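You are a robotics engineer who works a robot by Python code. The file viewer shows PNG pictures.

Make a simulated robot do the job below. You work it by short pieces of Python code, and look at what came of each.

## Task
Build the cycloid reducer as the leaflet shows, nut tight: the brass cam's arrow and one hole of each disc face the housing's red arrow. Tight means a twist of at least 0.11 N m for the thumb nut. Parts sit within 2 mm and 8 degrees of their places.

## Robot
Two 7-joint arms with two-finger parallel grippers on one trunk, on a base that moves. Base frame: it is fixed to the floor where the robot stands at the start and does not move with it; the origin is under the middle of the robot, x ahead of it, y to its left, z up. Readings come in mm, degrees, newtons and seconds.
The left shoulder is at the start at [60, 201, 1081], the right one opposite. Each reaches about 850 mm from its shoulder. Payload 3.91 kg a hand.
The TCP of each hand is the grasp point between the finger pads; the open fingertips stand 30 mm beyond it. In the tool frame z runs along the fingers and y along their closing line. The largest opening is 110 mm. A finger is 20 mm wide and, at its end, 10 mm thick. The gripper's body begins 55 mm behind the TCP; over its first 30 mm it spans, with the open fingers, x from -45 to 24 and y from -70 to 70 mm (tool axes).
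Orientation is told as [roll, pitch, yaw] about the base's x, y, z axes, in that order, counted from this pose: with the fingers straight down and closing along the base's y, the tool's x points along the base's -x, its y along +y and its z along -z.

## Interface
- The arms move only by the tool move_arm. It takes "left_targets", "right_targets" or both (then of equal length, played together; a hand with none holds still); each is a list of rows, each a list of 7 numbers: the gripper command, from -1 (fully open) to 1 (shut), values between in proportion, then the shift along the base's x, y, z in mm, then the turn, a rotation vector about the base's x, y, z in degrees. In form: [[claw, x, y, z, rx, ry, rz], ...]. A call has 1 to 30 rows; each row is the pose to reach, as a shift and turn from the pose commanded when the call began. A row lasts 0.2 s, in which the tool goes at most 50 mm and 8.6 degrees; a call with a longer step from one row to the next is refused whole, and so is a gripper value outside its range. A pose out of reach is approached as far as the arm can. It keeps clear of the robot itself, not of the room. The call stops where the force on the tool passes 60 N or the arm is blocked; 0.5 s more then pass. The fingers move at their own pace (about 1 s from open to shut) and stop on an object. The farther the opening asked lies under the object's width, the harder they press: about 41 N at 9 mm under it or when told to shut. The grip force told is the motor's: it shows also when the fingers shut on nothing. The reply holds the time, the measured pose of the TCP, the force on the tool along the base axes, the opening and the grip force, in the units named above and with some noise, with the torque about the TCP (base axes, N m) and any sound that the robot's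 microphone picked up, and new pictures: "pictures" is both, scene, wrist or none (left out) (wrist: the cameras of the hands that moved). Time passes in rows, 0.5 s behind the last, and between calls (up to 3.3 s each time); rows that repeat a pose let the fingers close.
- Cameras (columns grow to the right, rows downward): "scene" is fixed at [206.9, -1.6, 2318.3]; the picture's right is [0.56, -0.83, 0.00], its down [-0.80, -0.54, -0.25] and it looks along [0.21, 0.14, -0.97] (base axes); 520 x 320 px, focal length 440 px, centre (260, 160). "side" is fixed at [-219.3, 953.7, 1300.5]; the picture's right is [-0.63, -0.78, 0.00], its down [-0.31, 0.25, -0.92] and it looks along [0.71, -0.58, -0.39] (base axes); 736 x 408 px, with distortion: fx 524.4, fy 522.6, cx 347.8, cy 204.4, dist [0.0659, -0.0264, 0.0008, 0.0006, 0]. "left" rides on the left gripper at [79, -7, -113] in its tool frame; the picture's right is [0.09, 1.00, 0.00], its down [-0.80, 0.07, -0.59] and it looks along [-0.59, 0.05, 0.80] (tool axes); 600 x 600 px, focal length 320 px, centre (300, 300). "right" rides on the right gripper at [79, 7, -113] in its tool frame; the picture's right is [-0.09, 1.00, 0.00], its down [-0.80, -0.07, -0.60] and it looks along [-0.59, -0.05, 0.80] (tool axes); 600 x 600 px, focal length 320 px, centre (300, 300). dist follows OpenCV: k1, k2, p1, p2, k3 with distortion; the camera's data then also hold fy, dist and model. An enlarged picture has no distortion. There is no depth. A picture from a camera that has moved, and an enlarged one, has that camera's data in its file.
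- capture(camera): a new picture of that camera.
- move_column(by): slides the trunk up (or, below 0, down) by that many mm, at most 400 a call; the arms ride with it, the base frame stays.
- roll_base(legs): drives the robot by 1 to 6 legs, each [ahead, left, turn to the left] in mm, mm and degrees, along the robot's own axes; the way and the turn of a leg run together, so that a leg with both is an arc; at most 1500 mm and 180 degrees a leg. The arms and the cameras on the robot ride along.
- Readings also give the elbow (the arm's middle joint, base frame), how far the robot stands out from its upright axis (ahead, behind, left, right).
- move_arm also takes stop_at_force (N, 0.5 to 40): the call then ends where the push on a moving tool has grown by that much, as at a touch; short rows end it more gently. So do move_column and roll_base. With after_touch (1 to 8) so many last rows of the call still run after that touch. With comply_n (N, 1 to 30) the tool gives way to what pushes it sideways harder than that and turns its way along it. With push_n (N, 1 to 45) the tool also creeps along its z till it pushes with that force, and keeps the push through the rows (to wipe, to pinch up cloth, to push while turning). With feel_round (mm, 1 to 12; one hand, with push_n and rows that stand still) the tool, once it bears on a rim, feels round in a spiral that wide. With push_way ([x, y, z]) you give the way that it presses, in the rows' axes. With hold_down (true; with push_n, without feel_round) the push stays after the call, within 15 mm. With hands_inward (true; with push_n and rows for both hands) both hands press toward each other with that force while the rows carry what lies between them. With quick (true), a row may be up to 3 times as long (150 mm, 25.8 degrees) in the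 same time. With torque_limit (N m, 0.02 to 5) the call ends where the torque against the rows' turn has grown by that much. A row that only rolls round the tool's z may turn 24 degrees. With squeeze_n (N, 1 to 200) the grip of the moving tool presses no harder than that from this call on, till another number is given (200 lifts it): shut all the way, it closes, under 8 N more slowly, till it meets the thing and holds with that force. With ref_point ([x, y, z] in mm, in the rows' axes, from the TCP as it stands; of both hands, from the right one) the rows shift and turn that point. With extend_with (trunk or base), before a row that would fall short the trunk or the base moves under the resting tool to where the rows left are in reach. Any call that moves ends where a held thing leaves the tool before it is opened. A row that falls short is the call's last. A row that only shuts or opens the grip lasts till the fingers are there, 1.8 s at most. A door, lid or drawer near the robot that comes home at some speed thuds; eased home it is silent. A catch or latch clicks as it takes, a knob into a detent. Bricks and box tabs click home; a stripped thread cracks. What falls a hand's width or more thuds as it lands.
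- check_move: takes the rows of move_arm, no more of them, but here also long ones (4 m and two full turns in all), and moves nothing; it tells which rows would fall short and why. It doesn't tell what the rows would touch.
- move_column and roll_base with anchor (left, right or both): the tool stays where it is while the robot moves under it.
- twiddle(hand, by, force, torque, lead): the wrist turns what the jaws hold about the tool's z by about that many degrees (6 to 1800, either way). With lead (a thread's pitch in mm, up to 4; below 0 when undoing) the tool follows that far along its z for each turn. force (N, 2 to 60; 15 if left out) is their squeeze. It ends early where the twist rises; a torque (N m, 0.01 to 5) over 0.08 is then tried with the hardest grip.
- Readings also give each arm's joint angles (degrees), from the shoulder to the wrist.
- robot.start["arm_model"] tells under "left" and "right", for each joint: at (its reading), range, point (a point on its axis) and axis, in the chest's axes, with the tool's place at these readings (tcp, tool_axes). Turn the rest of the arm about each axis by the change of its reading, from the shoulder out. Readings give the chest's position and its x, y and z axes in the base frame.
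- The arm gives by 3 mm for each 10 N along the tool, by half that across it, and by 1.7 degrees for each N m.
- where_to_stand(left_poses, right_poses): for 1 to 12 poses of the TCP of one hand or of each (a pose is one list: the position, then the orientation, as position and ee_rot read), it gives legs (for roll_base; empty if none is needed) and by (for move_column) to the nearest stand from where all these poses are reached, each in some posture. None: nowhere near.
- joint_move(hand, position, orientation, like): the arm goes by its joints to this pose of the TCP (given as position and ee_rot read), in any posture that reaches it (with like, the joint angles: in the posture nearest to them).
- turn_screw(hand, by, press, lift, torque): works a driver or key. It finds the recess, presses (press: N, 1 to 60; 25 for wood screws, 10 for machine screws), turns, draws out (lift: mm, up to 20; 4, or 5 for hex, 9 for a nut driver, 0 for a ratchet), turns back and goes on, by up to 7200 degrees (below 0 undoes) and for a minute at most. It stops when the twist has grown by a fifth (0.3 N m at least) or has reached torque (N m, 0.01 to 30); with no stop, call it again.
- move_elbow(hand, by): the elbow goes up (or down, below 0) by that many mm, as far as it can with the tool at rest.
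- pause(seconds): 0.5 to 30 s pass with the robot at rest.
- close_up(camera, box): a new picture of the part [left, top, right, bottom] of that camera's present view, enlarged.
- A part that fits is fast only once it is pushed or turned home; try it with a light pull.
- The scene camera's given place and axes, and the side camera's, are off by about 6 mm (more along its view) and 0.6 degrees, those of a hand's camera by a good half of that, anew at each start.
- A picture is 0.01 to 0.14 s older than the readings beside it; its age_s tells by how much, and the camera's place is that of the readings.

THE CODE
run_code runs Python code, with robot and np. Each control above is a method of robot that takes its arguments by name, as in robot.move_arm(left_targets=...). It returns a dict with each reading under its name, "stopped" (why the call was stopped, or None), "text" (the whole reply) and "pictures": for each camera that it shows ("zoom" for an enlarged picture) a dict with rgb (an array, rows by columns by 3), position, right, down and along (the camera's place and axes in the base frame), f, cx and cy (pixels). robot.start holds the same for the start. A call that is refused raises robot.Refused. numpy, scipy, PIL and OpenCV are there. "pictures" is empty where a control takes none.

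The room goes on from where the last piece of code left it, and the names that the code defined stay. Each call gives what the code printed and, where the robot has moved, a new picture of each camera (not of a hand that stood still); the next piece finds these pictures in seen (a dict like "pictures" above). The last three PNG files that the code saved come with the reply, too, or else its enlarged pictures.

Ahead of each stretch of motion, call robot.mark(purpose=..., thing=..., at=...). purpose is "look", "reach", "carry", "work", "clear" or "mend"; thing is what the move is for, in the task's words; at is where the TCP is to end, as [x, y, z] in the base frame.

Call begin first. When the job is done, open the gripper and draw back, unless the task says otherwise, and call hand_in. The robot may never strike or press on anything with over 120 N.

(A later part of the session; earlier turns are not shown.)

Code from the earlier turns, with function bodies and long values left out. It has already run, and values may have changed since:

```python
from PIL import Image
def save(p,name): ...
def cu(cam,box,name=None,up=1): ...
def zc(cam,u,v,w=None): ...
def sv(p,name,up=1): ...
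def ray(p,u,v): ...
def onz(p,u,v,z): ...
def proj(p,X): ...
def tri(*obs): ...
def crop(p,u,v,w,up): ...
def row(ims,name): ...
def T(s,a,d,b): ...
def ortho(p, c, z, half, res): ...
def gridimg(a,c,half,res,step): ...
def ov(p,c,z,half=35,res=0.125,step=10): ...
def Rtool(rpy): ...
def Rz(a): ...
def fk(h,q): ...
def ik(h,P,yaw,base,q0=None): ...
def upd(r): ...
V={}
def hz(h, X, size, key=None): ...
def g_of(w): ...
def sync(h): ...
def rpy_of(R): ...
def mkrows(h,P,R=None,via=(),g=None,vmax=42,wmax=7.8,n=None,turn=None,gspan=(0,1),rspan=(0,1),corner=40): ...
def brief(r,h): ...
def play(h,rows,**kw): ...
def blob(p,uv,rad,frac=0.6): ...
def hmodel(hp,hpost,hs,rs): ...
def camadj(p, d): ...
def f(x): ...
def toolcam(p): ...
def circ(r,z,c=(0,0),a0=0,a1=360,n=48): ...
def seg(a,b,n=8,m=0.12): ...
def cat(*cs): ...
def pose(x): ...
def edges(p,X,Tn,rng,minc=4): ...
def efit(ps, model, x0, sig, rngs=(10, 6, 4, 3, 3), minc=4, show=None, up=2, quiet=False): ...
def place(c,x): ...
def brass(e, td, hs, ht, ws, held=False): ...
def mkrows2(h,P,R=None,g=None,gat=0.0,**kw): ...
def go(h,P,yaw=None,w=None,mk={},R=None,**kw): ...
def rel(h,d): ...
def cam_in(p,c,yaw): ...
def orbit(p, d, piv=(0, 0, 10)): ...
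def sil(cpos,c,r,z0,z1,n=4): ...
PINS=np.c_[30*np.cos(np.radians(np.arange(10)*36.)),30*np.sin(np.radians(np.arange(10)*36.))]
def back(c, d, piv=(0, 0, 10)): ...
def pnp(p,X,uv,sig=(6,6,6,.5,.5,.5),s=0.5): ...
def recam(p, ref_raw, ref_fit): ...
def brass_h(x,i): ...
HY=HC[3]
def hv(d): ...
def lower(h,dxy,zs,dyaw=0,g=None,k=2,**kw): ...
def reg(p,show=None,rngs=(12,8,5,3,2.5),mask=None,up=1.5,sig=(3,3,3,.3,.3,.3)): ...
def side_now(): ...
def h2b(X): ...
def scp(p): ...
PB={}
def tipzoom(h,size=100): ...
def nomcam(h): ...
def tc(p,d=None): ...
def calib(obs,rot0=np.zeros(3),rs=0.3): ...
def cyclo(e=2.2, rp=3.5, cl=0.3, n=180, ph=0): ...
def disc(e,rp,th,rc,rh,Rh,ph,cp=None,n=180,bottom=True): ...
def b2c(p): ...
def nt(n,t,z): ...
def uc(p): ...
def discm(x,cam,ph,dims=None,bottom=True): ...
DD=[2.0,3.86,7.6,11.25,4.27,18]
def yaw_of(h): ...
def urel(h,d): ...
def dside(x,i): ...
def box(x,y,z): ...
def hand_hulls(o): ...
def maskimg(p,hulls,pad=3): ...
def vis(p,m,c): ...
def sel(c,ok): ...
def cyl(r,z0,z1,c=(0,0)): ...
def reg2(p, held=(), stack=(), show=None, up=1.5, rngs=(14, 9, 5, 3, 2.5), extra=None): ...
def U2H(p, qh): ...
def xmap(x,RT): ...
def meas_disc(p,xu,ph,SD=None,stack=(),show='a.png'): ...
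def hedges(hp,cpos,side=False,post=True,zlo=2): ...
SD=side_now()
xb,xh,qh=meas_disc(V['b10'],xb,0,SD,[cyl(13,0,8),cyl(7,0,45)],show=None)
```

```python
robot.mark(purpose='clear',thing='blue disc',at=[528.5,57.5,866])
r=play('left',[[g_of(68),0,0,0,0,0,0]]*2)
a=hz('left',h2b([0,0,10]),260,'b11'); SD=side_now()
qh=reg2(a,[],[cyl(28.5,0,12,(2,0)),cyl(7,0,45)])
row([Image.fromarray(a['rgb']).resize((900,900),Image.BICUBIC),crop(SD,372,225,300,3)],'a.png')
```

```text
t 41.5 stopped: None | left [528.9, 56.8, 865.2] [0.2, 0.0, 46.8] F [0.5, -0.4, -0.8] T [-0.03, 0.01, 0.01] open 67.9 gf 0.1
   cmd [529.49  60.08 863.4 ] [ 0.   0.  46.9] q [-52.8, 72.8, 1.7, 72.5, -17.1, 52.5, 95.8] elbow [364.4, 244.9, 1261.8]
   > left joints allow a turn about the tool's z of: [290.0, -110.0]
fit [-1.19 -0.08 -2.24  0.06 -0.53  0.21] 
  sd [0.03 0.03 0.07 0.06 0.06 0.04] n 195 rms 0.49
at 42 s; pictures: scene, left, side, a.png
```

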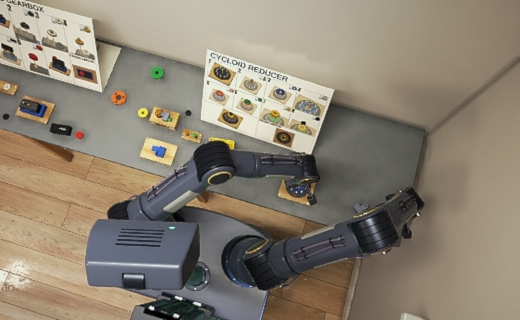

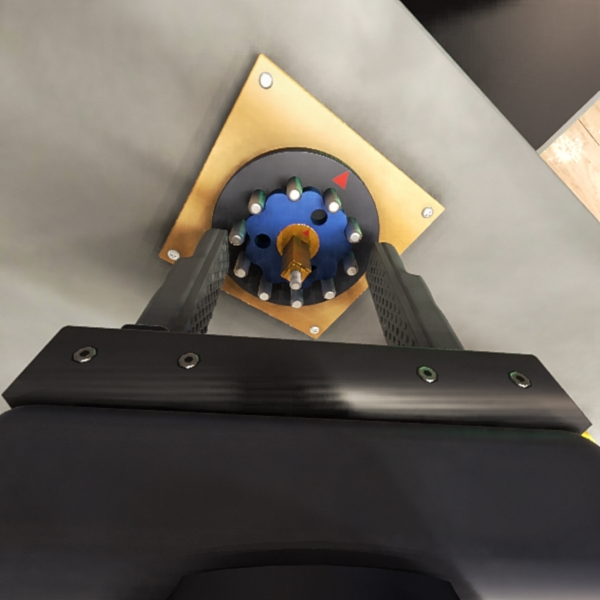

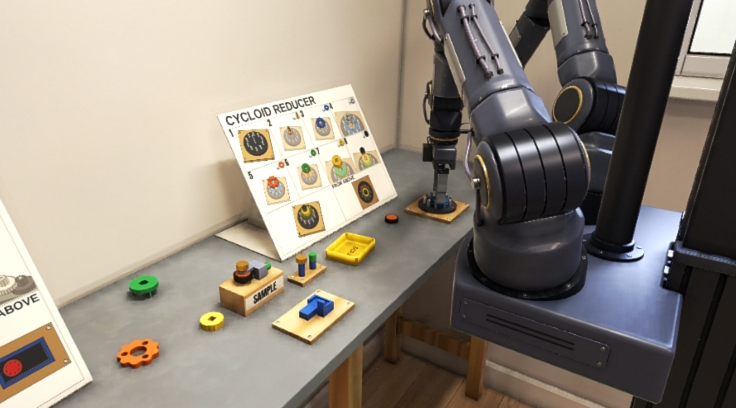

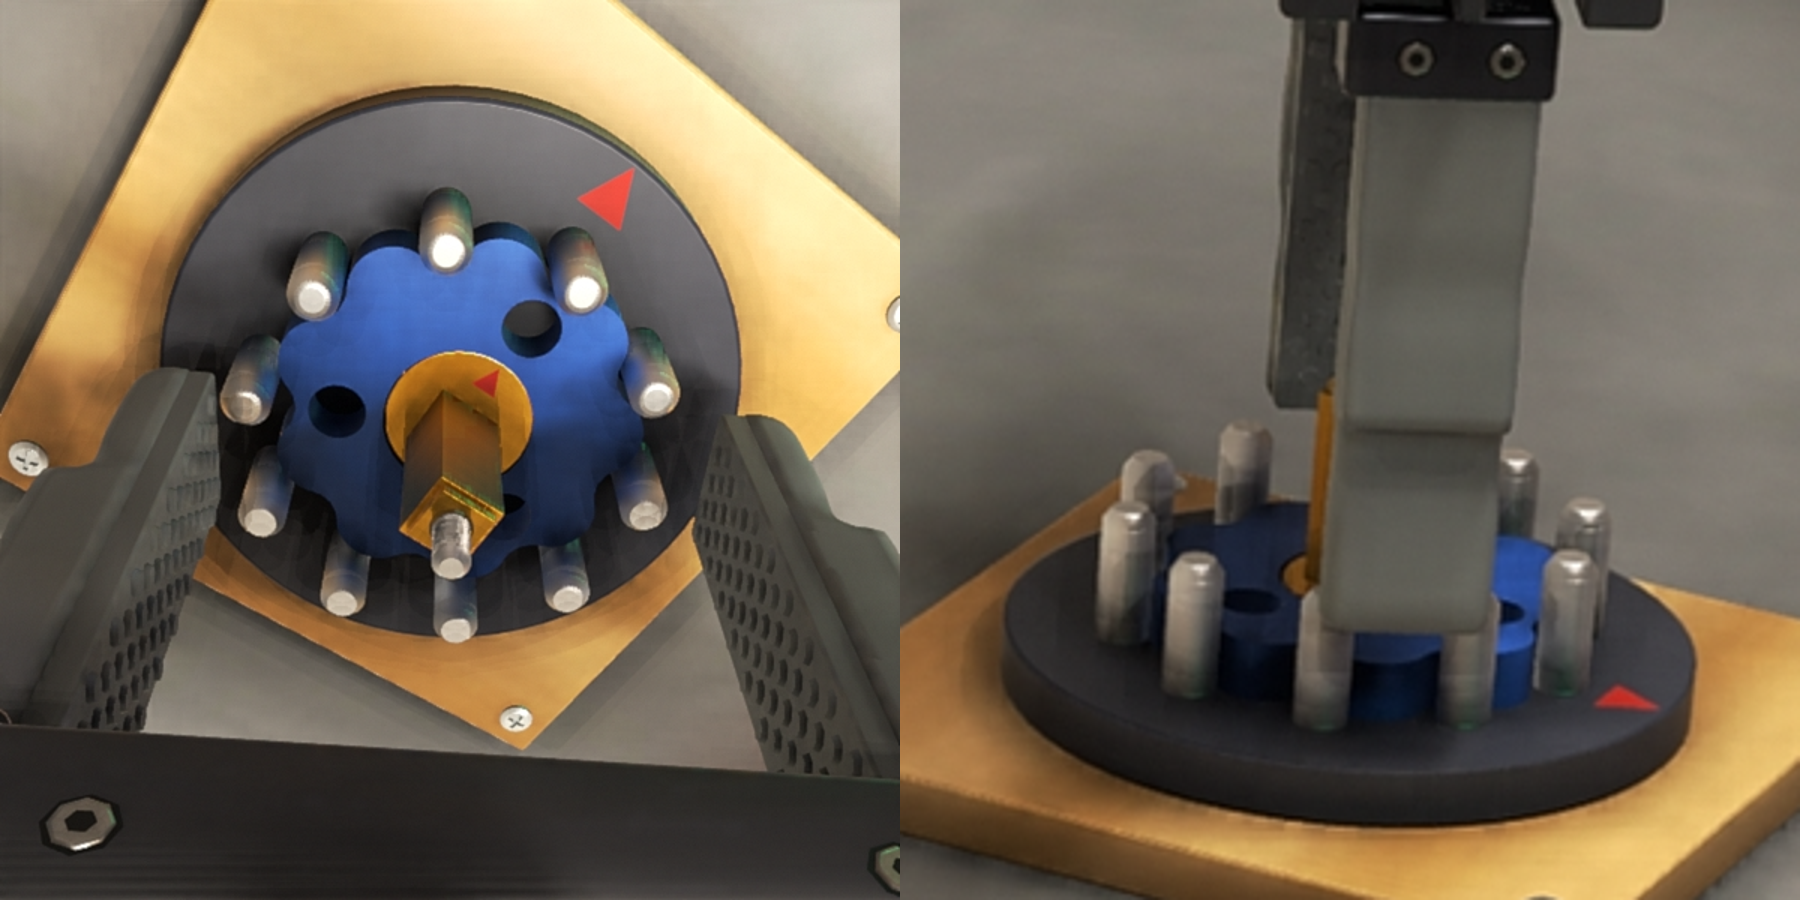

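```python
def fit_seated(qh,ph,x0,p=None,hull=(),show=None):
    m=maskimg(qh,[cyl(3.5,7,17,c) for c in PINS if c@qh['position'][:2]>0]+[cyl(7,8,45)]+list(hull),2)
    c=disc(*DD,ph);c=sel(c,vis(qh,m,place(c,x0)))
    return efit([qh],lambda x,i:place(c,x),x0,[1,1,1,2,1,1],rngs=(5,3,2),show=show,up=1.5)
fit_seated(qh,0,[2,0,0,0,0,0])
C=recam(hz('left',h2b([0,0,22]),110),None,qh)
def brass_seat(x,i):
    c=cat(circ(11,7.6,(2.05,0),-70,120,30),seg((5,-5,7.6),(5,5,7.6)),seg((5,5,7.6),(-5,5,7.6)),seg((5,-5,34),(5,5,34)),seg((5,5,34),(-5,5,34)),seg((5,-5,8),(5,-5,34)),seg((-5,5,8),(-5,5,34)),seg((5,5,8),(5,5,34)))
    return place(c,x)
efit([C],brass_seat,[0,0,0,0,0,0],[.5,.5,.1,3,.5,.5],rngs=(8,5,3),show='a.png',up=1.5)
robot.mark(purpose='reach',thing='orange disc',at=[445,787,833])
r=go('left',[446,788,857],40.5,mk=dict(via=[rel('left',[0,0,62]),nt(560,420,935),nt(650,615,930)],vmax=44,corner=45))
b=hz('left',[445,787,812],200,'o1');q=uc(b)
xo=efit([q],lambda x,i:discm(x,q,20,DD),[0,0,-59,150,0,0],[3,3,4,5,.5,.5],show='b.png',rngs=(20,14,8,5,3,2),up=1.5)
```

```text
fit [ 1.7   0.15  0.25 -0.88 -0.05 -0.15] 
  sd [0.07 0.05 0.14 0.08 0.18 0.19] n 168 rms 0.36
fit [-0.05  0.03 -0.03 -0.66 -0.13 -0.6 ] 
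  sd [0.04 0.04 0.1  0.23 0.08 0.09] n 86 rms 0.68
t 46.9 stopped: None | left [445.8, 785.7, 859.4] [0.1, -0.1, 40.7] F [0.5, 0.0, -0.3] T [0.02, 0.01, -0.04] open 67.9 gf 0.0
   cmd [446. 788. 857.] [ 0.   0.  40.5] q [28.7, 45.3, -6.5, 74.8, -15.9, 49.8, -0.2] elbow [260.6, 627.3, 1266.3]
   > left joints allow a turn about the tool's z of: [190.0, -210.0]
Traceback (most recent call last):
  File "code42", line 15, in <module>
    xo=efit([q],lambda x,i:discm(x,q,20,DD),[0,0,-59,150,0,0],[3,3,4,5,.5,.5],show='b.png',rngs=(20,14,8,5,3,2),up=1.5)
  File "code18", line 45, in efit
    s=least_squares(f,x,x_scale=np.minimum(sig,1)); x=s.x
  File "code18", line 42, in f
    r=[(((proj(p,model(x,i)[0])-E[i][0])*E[i][1]).sum(1))[E[i][2]] for i,p in enumerate(ps)]
          ~~~~~~~~~~~~~~~~~~~~~^~~~~~~~
ValueError: operands could not be broadcast together with shapes (301,2) (303,2)
at 47 s; pictures: scene, left, side, a.png
```

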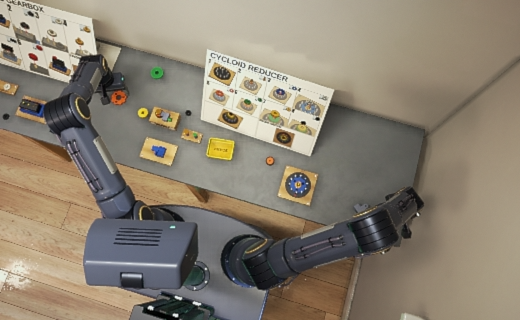

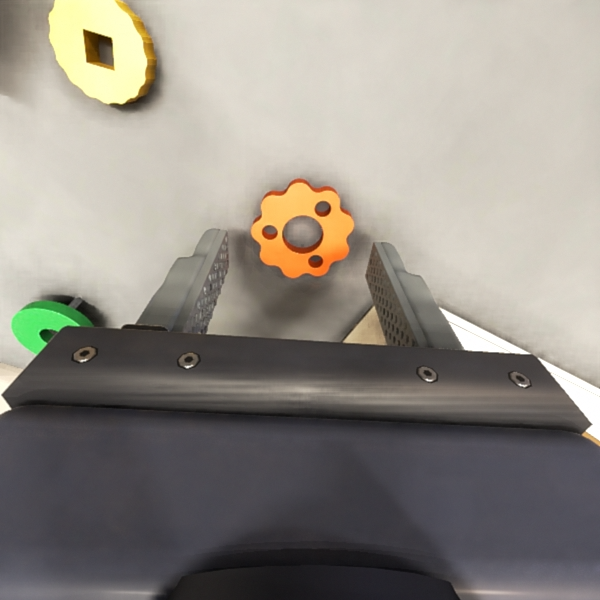

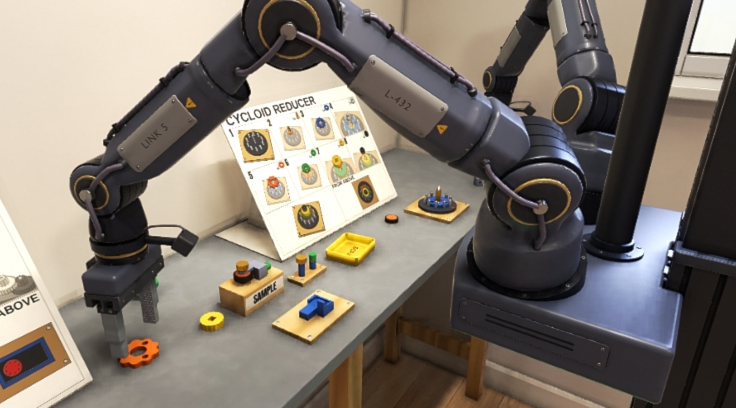

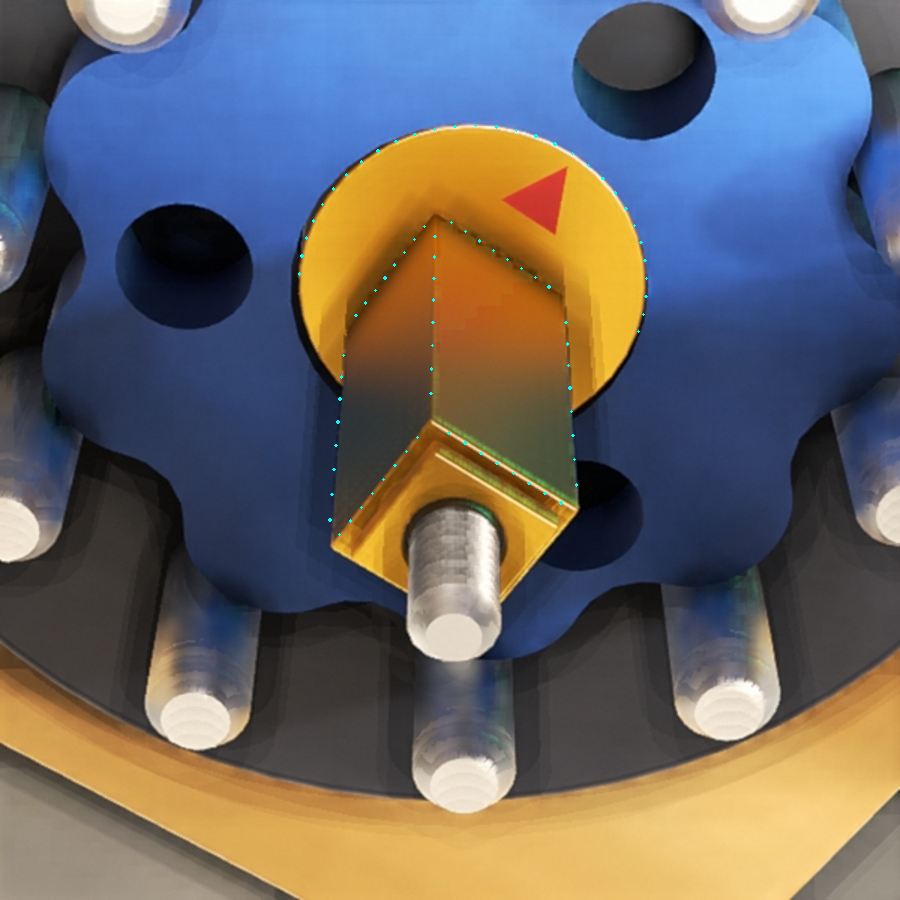

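```python
def discfit(q,ph,x0,sig=(3,3,4,5,2,2),**kw):
    R,t=pose(x0);c=disc(*DD,ph,R.T@(q['position']-t))
    return efit([q],lambda x,i:place(c,x),x0,sig,**kw)
def meas_disc(p,xu,ph,SD=None,stack=(),show=None):
    q=uc(p);xu=discfit(q,ph,xu,rngs=(8,5,3,2))
    qh=reg2(p,[cyl(28.5,xu[2],xu[2]+7.6,xu[:2])],stack,show=show)
    RT=U2H(p,qh);xh=xmap(xu,RT);print('hand cam: disc in housing',xh,' tcp',RT[1])
    if SD is not None:
        m=maskimg(SD,[Hh@RT[0].T+RT[1] for Hh in hand_hulls(p['open'])],2)
        cp=SD['position'];R,t=pose(xh);c=disc(*DD,ph,R.T@(cp-t));c=sel(c,vis(SD,m,place(c,xh)))
        xs=efit([SD],lambda x,i:place(c,x),xh,[1,1,1,.5,.2,.2],rngs=(4,3,2),show='b.png' if show else None,up=2,quiet=True)
        v=cp[:2]/np.linalg.norm(cp[:2]);print('side cam: lateral difference %.2f along'%((xs[:2]-xh[:2])@np.array([-v[1],v[0]])),np.array([-v[1],v[0]]),'dz %.2f'%(xs[2]-xh[2]))
    return xu,xh,qh
def sq(w,z,n=8): 
    C=[(w,w),(-w,w),(-w,-w),(w,-w)];return cat(*[seg((*C[i],z),(*C[(i+1)%4],z),n) for i in range(4)])
def grey(e,th,w,r,a,bottom=True):
    # origin: bottom of the square hole; +x = the thick side; a: azimuth of the camera
    cs=[circ(r,th,(e,0),n=60),sq(w,th)]
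    if bottom: cs.append(circ(r,0,(e,0),a-50,a+50,20))
    return cat(*cs)
p=hz('right',PB['grey'],120,'g2');q=uc(p);p1=uc(V['g1'])
cs=np.array([onz(p1,u/2,v/2,-53) for u,v in[(660,533),(537,613),(622,722),(742,645)]]);c0=cs.mean(0);cd=onz(p1,663/2,609/2,-53)
a0=np.degrees(np.arctan2(*(cd-c0)[1::-1]));print(cs,c0,cd,a0)
xg=efit([q],lambda x,i:place(grey(*x[6:],180-120),x),[c0[0],c0[1],-60.6,120,0,0,2,7.6,5.2,11],[3,3,4,8,.3,.3,.3,.3,.3,.02],show='a.png',rngs=(20,14,8,5,3,2),up=1.5)
```

```text
[[ -6.48   1.77 -53.  ]
 [ -1.18  -7.36 -53.  ]
 [  8.03  -2.04 -53.  ]
 [  2.61   7.02 -53.  ]] [  0.74  -0.15 -53.  ] [ -0.7    1.58 -53.  ] 129.84918684758267
fit [  0.95  -0.53 -60.68 120.27   0.01   0.08   2.03   7.31   5.35  11.  ] 
  sd [0.19 0.03 0.43 0.32 0.21 0.22 0.03 0.1  0.02 0.02] n 112 rms 0.29
at 47 s; pictures: a.png
```

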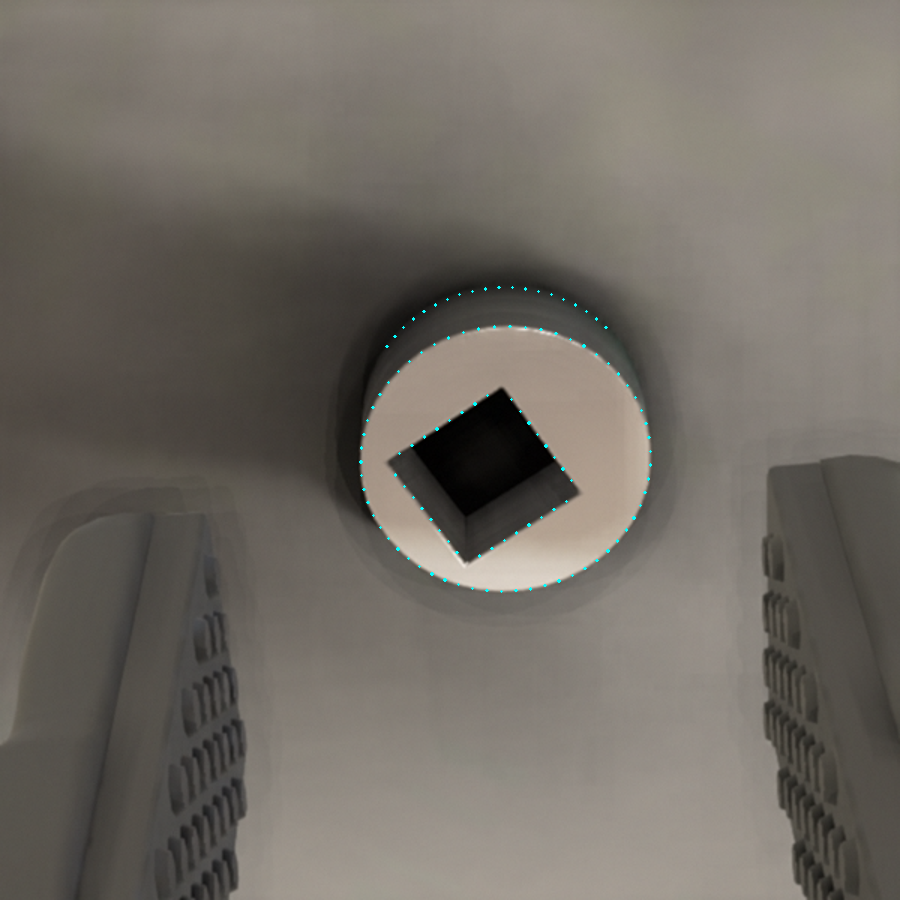

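```python
robot.mark(purpose='reach',thing='grey cam',at=[610,-243,830])
rows=mkrows2('right',urel('right',[0,1.2,-29.0]),None,g=g_of(30),vmax=11)
rows+=[rows[-1][:],[1]+rows[-1][1:]]
r=play('right',rows,squeeze_n=25)
GD=[2.0,7.5,5.35,11.0]
p=hz('right',PB['grey'],120,'g3');q=uc(p)
def grey_held(q,x0,o,show=None,rngs=(14,8,5,3,2),sig=(3,3,3,5,1,1)):
    c=grey(*GD,180-x0[3]);m=maskimg(q,[box((-11,11),(s*(o/2-.3),s*(o/2+12)),(-30+0,20)) for s in(1,-1)],1)
    top=c[0][:,2]>1;ok=vis(q,m,place(c,x0))|(top&(np.abs(place(c,x0)[0][:,1])<o/2-.5));c=sel(c,ok)
    return efit([q],lambda x,i:place(c,x),x0,sig,show=show,rngs=rngs,up=1.5)
xg=grey_held(q,[1,-1.75,-31.7,120.3,0,0],p['open'],'a.png')
```

```text
t 48.9 stopped: None | right [610.9, -243.1, 830.3] [-0.1, 0.0, 47.0] F [0.5, 0.5, 0.0] T [0.01, 0.03, 0.02] open 20.9 gf 22.8
   cmd [ 609.9 -241.9  829. ] [-0.  0. 47.] q [42.9, 36.5, -9.9, 93.2, -11.7, 35.7, -71.4] elbow [440.1, -167.6, 1290.2]
   > right joints allow a turn about the tool's z of: [300.0, -130.0]
fit [ -0.49  -1.78 -30.15 120.24   0.18   0.35] 
  sd [0.09 0.03 0.14 0.31 0.24 0.17] n 93 rms 0.29
at 49 s; pictures: scene, right, side, a.png
```

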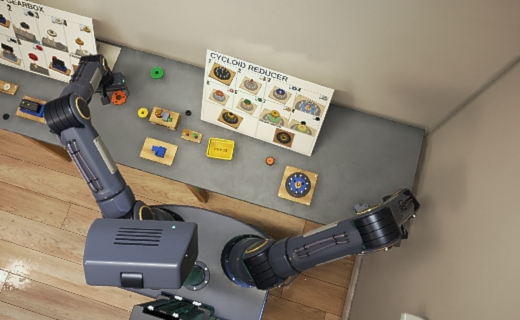

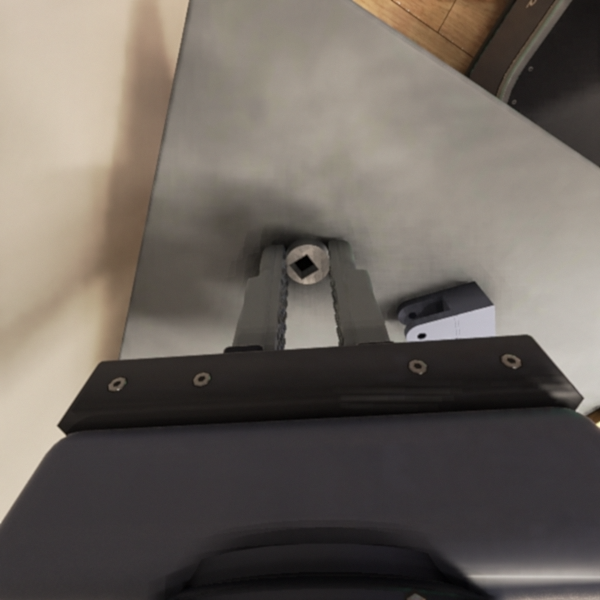

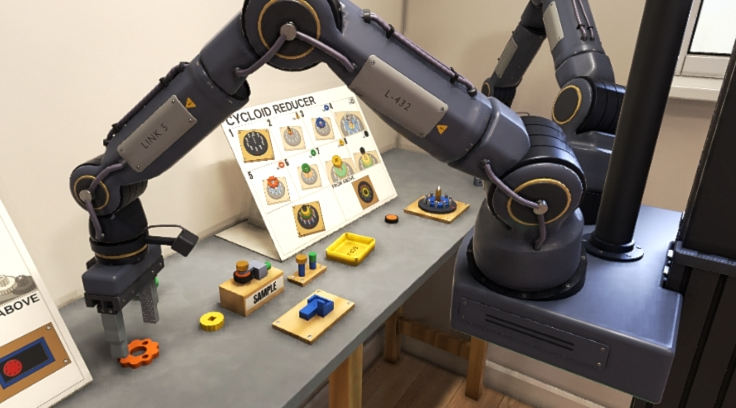

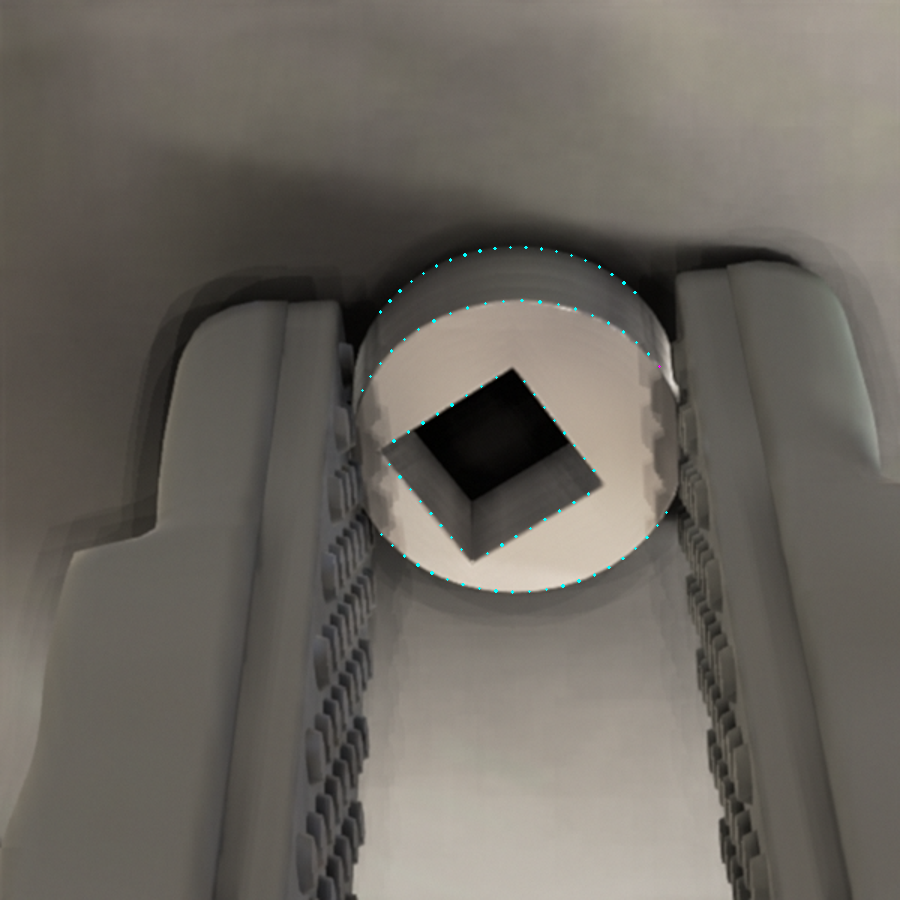

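```python
robot.mark(purpose='carry',thing='grey cam',at=[533,58,853])
yw=(HY-180-0.7)-120.24
tgt=h2b([0,0,0])-Rz(yw)@np.array([-0.49,-1.78,0])+[0.2,0.5,0];tgt[2]=896
print(tgt,yw)
r=go('right',tgt,yw,mk=dict(via=[rel('right',[-2,4,82]),tgt+[6,-25,12]],wmax=8.3,corner=35,rspan=(0.0,1.0)))
p=hz('right',h2b([0,0,30]),250,'g4');p2=hz('right',h2b([0,0,55]),120,'g5');SD=side_now()
row([Image.fromarray(p['rgb']).resize((900,900),Image.BICUBIC),crop(SD,372,205,400,2)],'a.png')
```

```text
[533.41  57.59 896.  ] -104.11577891652624
t 54.1 stopped: None | right [534.4, 55.7, 896.7] [0.2, -0.2, -104.3] F [-0.2, 0.6, -0.1] T [-0.02, 0.01, 0.03] open 20.9 gf 23.0
   cmd [533.41  57.59 896.  ] [   0.      0.   -104.12] q [-35.9, 36.2, -49.7, 124.9, 14.6, 27.7, 101.6] elbow [384.4, 63.9, 1377.3]
   > right joints allow a turn about the tool's z of: [120.0, -340.0]
at 54 s; pictures: scene, right, side, a.png
```

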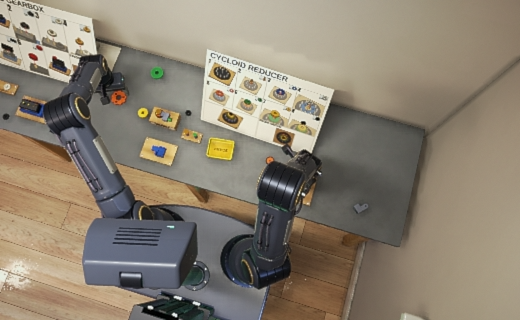

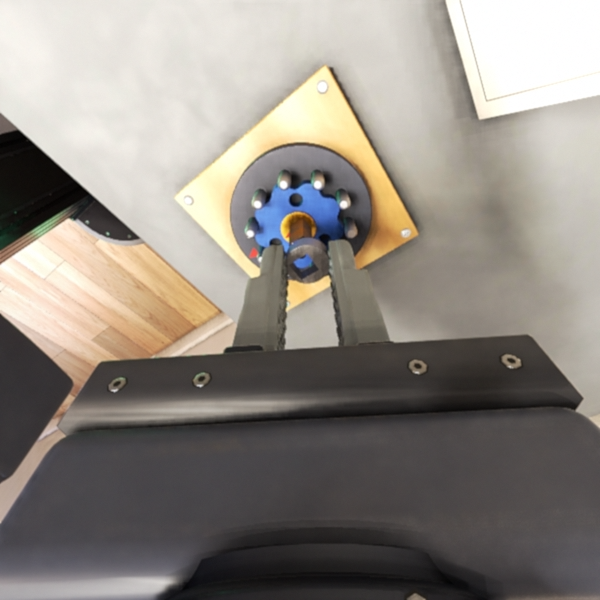

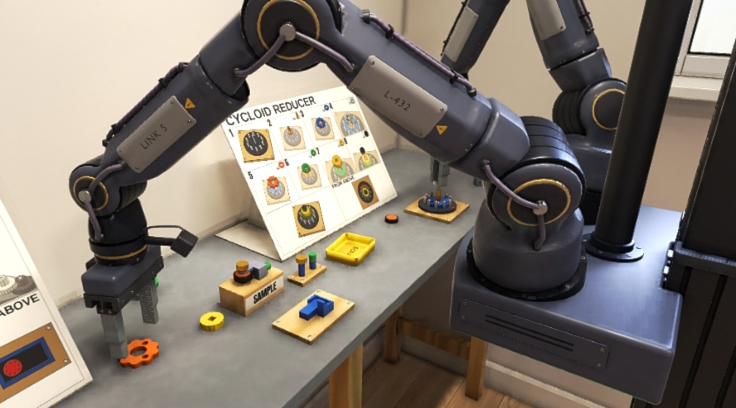

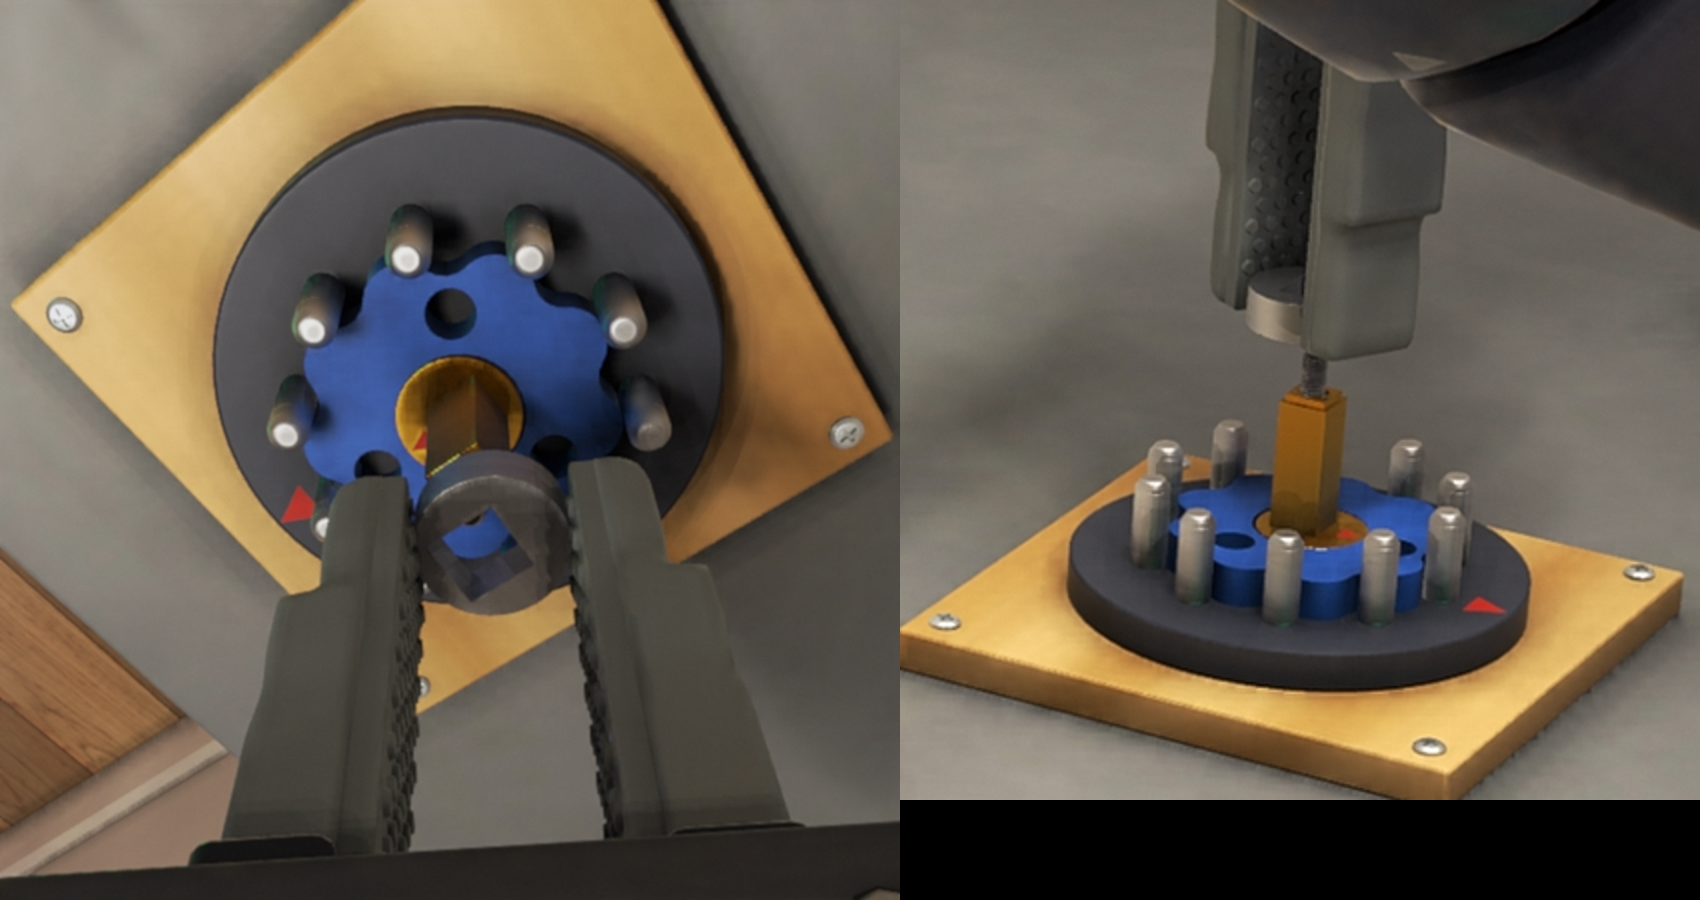

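```python
def meas_grey(p,p2,xu,SD=None,show=True):
    xu2=grey_held(uc(p2),xu,p2['open'],'c.png' if show else None,rngs=(5,3,2),sig=(.3,.3,.3,1,.5,.5))
    qh=reg2(p,[cyl(13,-31,-22,(-1.5,0))],[cyl(28.5,0,8,(2,0)),cyl(7,0,45)],show='a.png' if show else None)
    RT=U2H(p,qh);xh=xmap(xu2,RT);print('grey in housing',xh,'tcp',RT[1])
    if SD is not None:
        R,t=pose(xh);cp=R.T@(SD['position']-t);a=np.degrees(np.arctan2(cp[1],cp[0]))
        c=cat(circ(11,7.5,(2,0),n=48),circ(11,0,(2,0),a-85,a+85,24),sil(cp,np.array([2,0]),11,0,7.5,6))
        Hs=[Hh@RT[0].T+RT[1] for Hh in hand_hulls(p['open'])[1:]];Hs=[Hh for Hh in Hs if (Hh.mean(0)-t)[:2]@SD['position'][:2]>0]
        c=sel(c,vis(SD,maskimg(SD,Hs,1),place(c,xh)))
        xs=efit([SD],lambda x,i:place(c,x),xh,[1,1,1,.01,.1,.1],rngs=(4,3,2),show='b.png' if show else None,up=2,quiet=True)
        v=SD['position'][:2]/np.linalg.norm(SD['position'][:2]);print('side: lateral %.2f along'%((xs[:2]-xh[:2])@np.array([-v[1],v[0]])),np.array([-v[1],v[0]]),'dz %.2f'%(xs[2]-xh[2]))
    return xh,qh
xh,qh=meas_grey(V['g4'],V['g5'],xg,SD)
```

```text
fit [ -0.71  -1.79 -29.96 120.25   0.13   0.96] 
  sd [0.1  0.04 0.15 0.44 0.26 0.17] n 87 rms 0.53
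fit [-1.57 -0.67 -1.57 -0.14 -0.21 -0.04] 
  sd [0.03 0.03 0.09 0.07 0.08 0.05] n 170 rms 0.43
grey in housing [ -1.89   0.13  49.8  179.13  -0.6    0.38] tcp [-3.18  1.58 79.76]
side: lateral 0.63 along [0.92 0.39] dz -0.29
at 54 s; pictures: c.png, a.png, b.png
```

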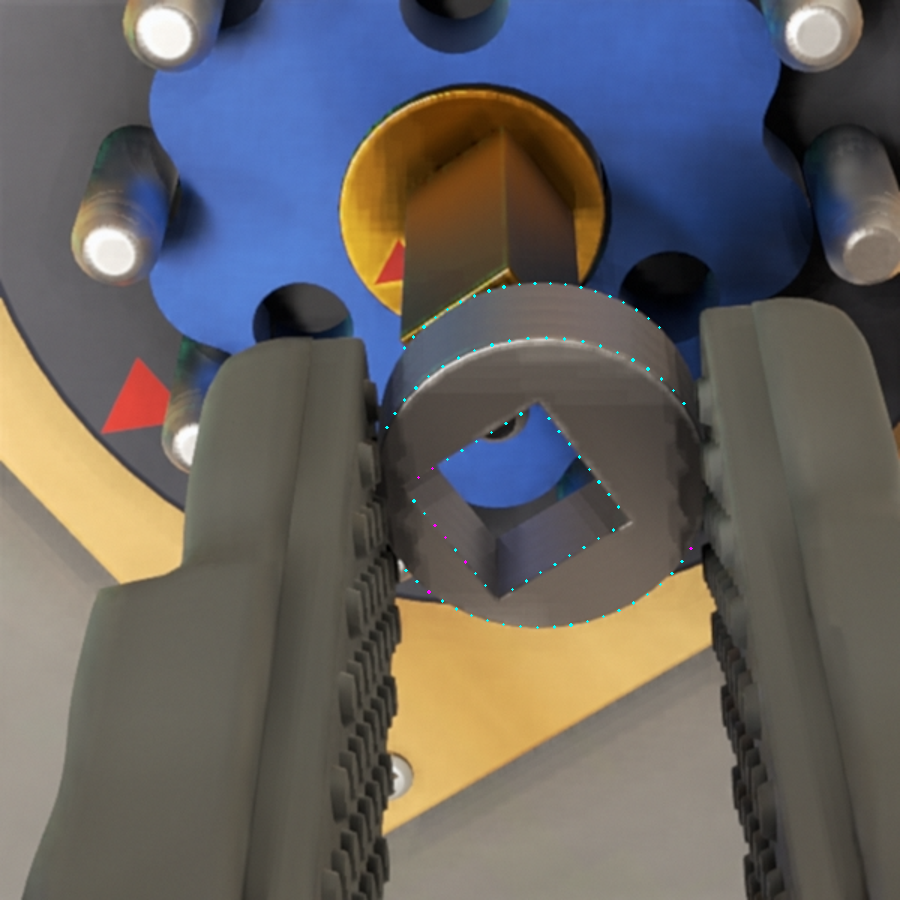

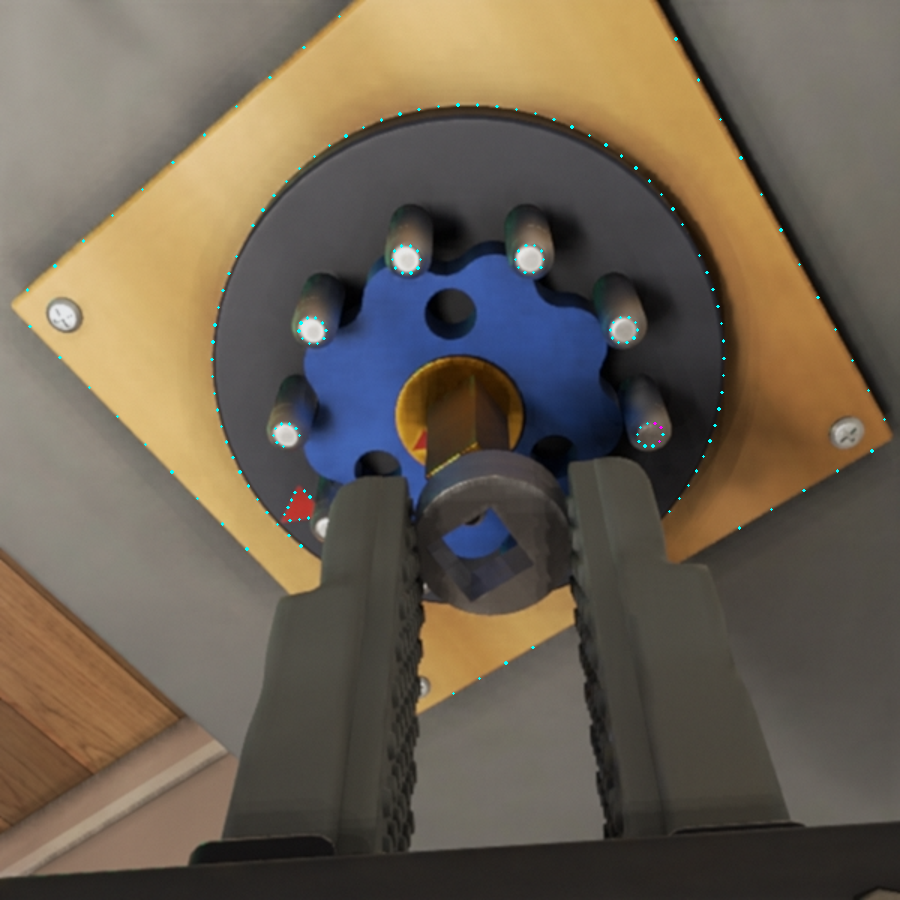

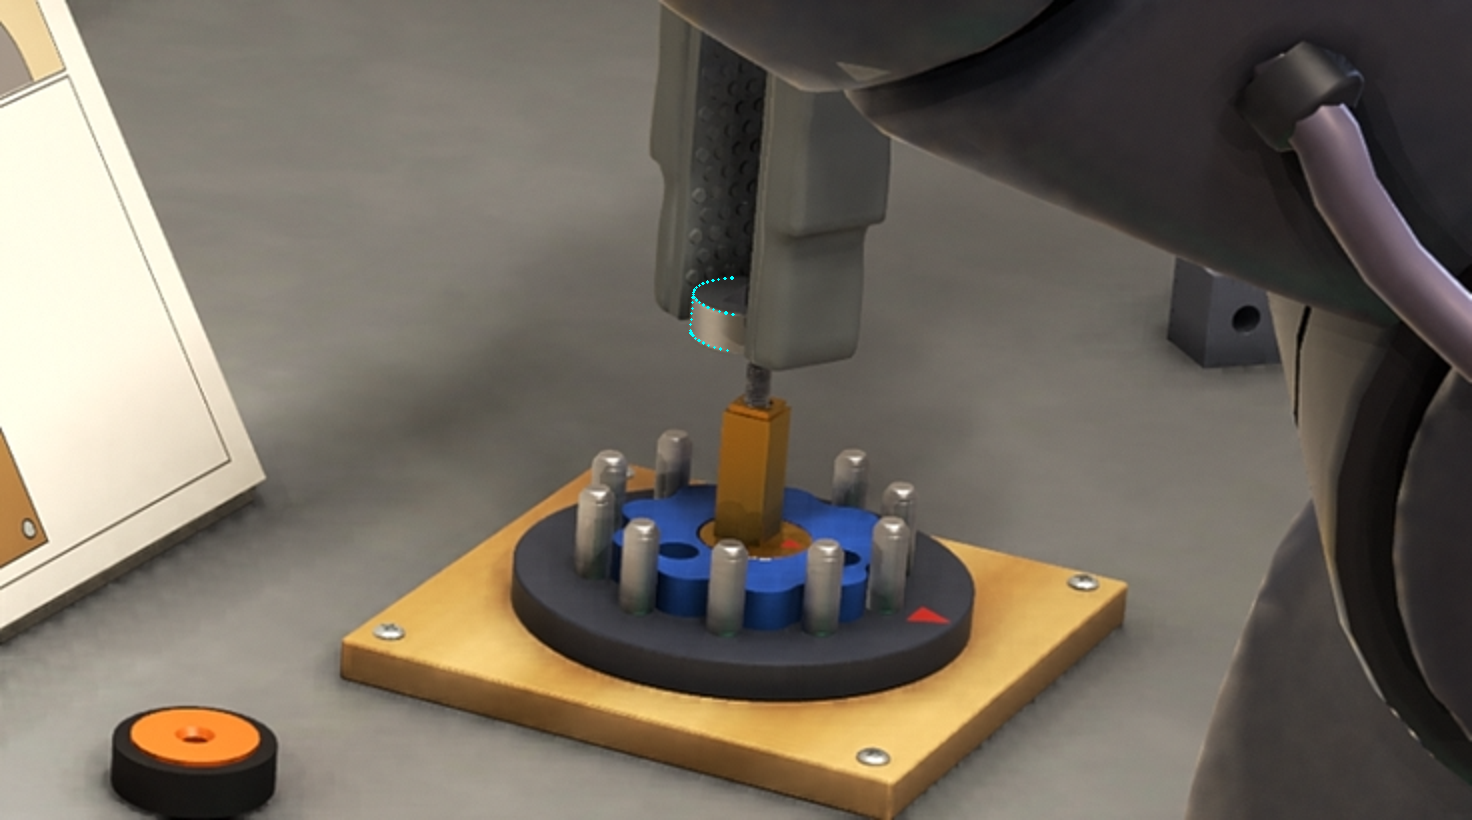

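```python
r=lower('right',hv([1.65,-0.2,0]),[2,6,10,12,12],k=2)
p=hz('right',h2b([0,0,25]),260,'g6');p2=hz('right',h2b([0,0,40]),120,'g7');SD=side_now()
xh,qh=meas_grey(p,p2,xg,SD)
```

```text
t 55.3 stopped: None | right [531.2, 56.7, 884.8] [0.2, -0.3, -104.3] F [0.0, 0.1, -0.4] T [-0.02, -0.01, 0.01] open 20.9 gf 22.6
   cmd [531.77  57.3  884.  ] [   0.      0.   -104.12] q [-33.6, 37.7, -47.5, 125.4, 15.9, 25.1, 100.5] elbow [394.9, 65.6, 1371.9]
   > right joints allow a turn about the tool's z of: [120.0, -340.0]
fit [ -0.64  -1.76 -30.01 119.99   0.25   0.66] 
  sd [0.09 0.03 0.14 0.33 0.24 0.16] n 92 rms 0.42
fit [-1.19 -1.01 -0.22 -0.03 -0.22  0.02] 
  sd [0.03 0.03 0.09 0.07 0.08 0.05] n 163 rms 0.44
grey in housing [  0.48  -0.39  37.86 178.95  -0.24   0.29] tcp [-0.84  0.95 67.88]
side: lateral 0.48 along [0.92 0.39] dz -0.08
at 55 s; pictures: scene, right, side, c.png, a.png, b.png
```

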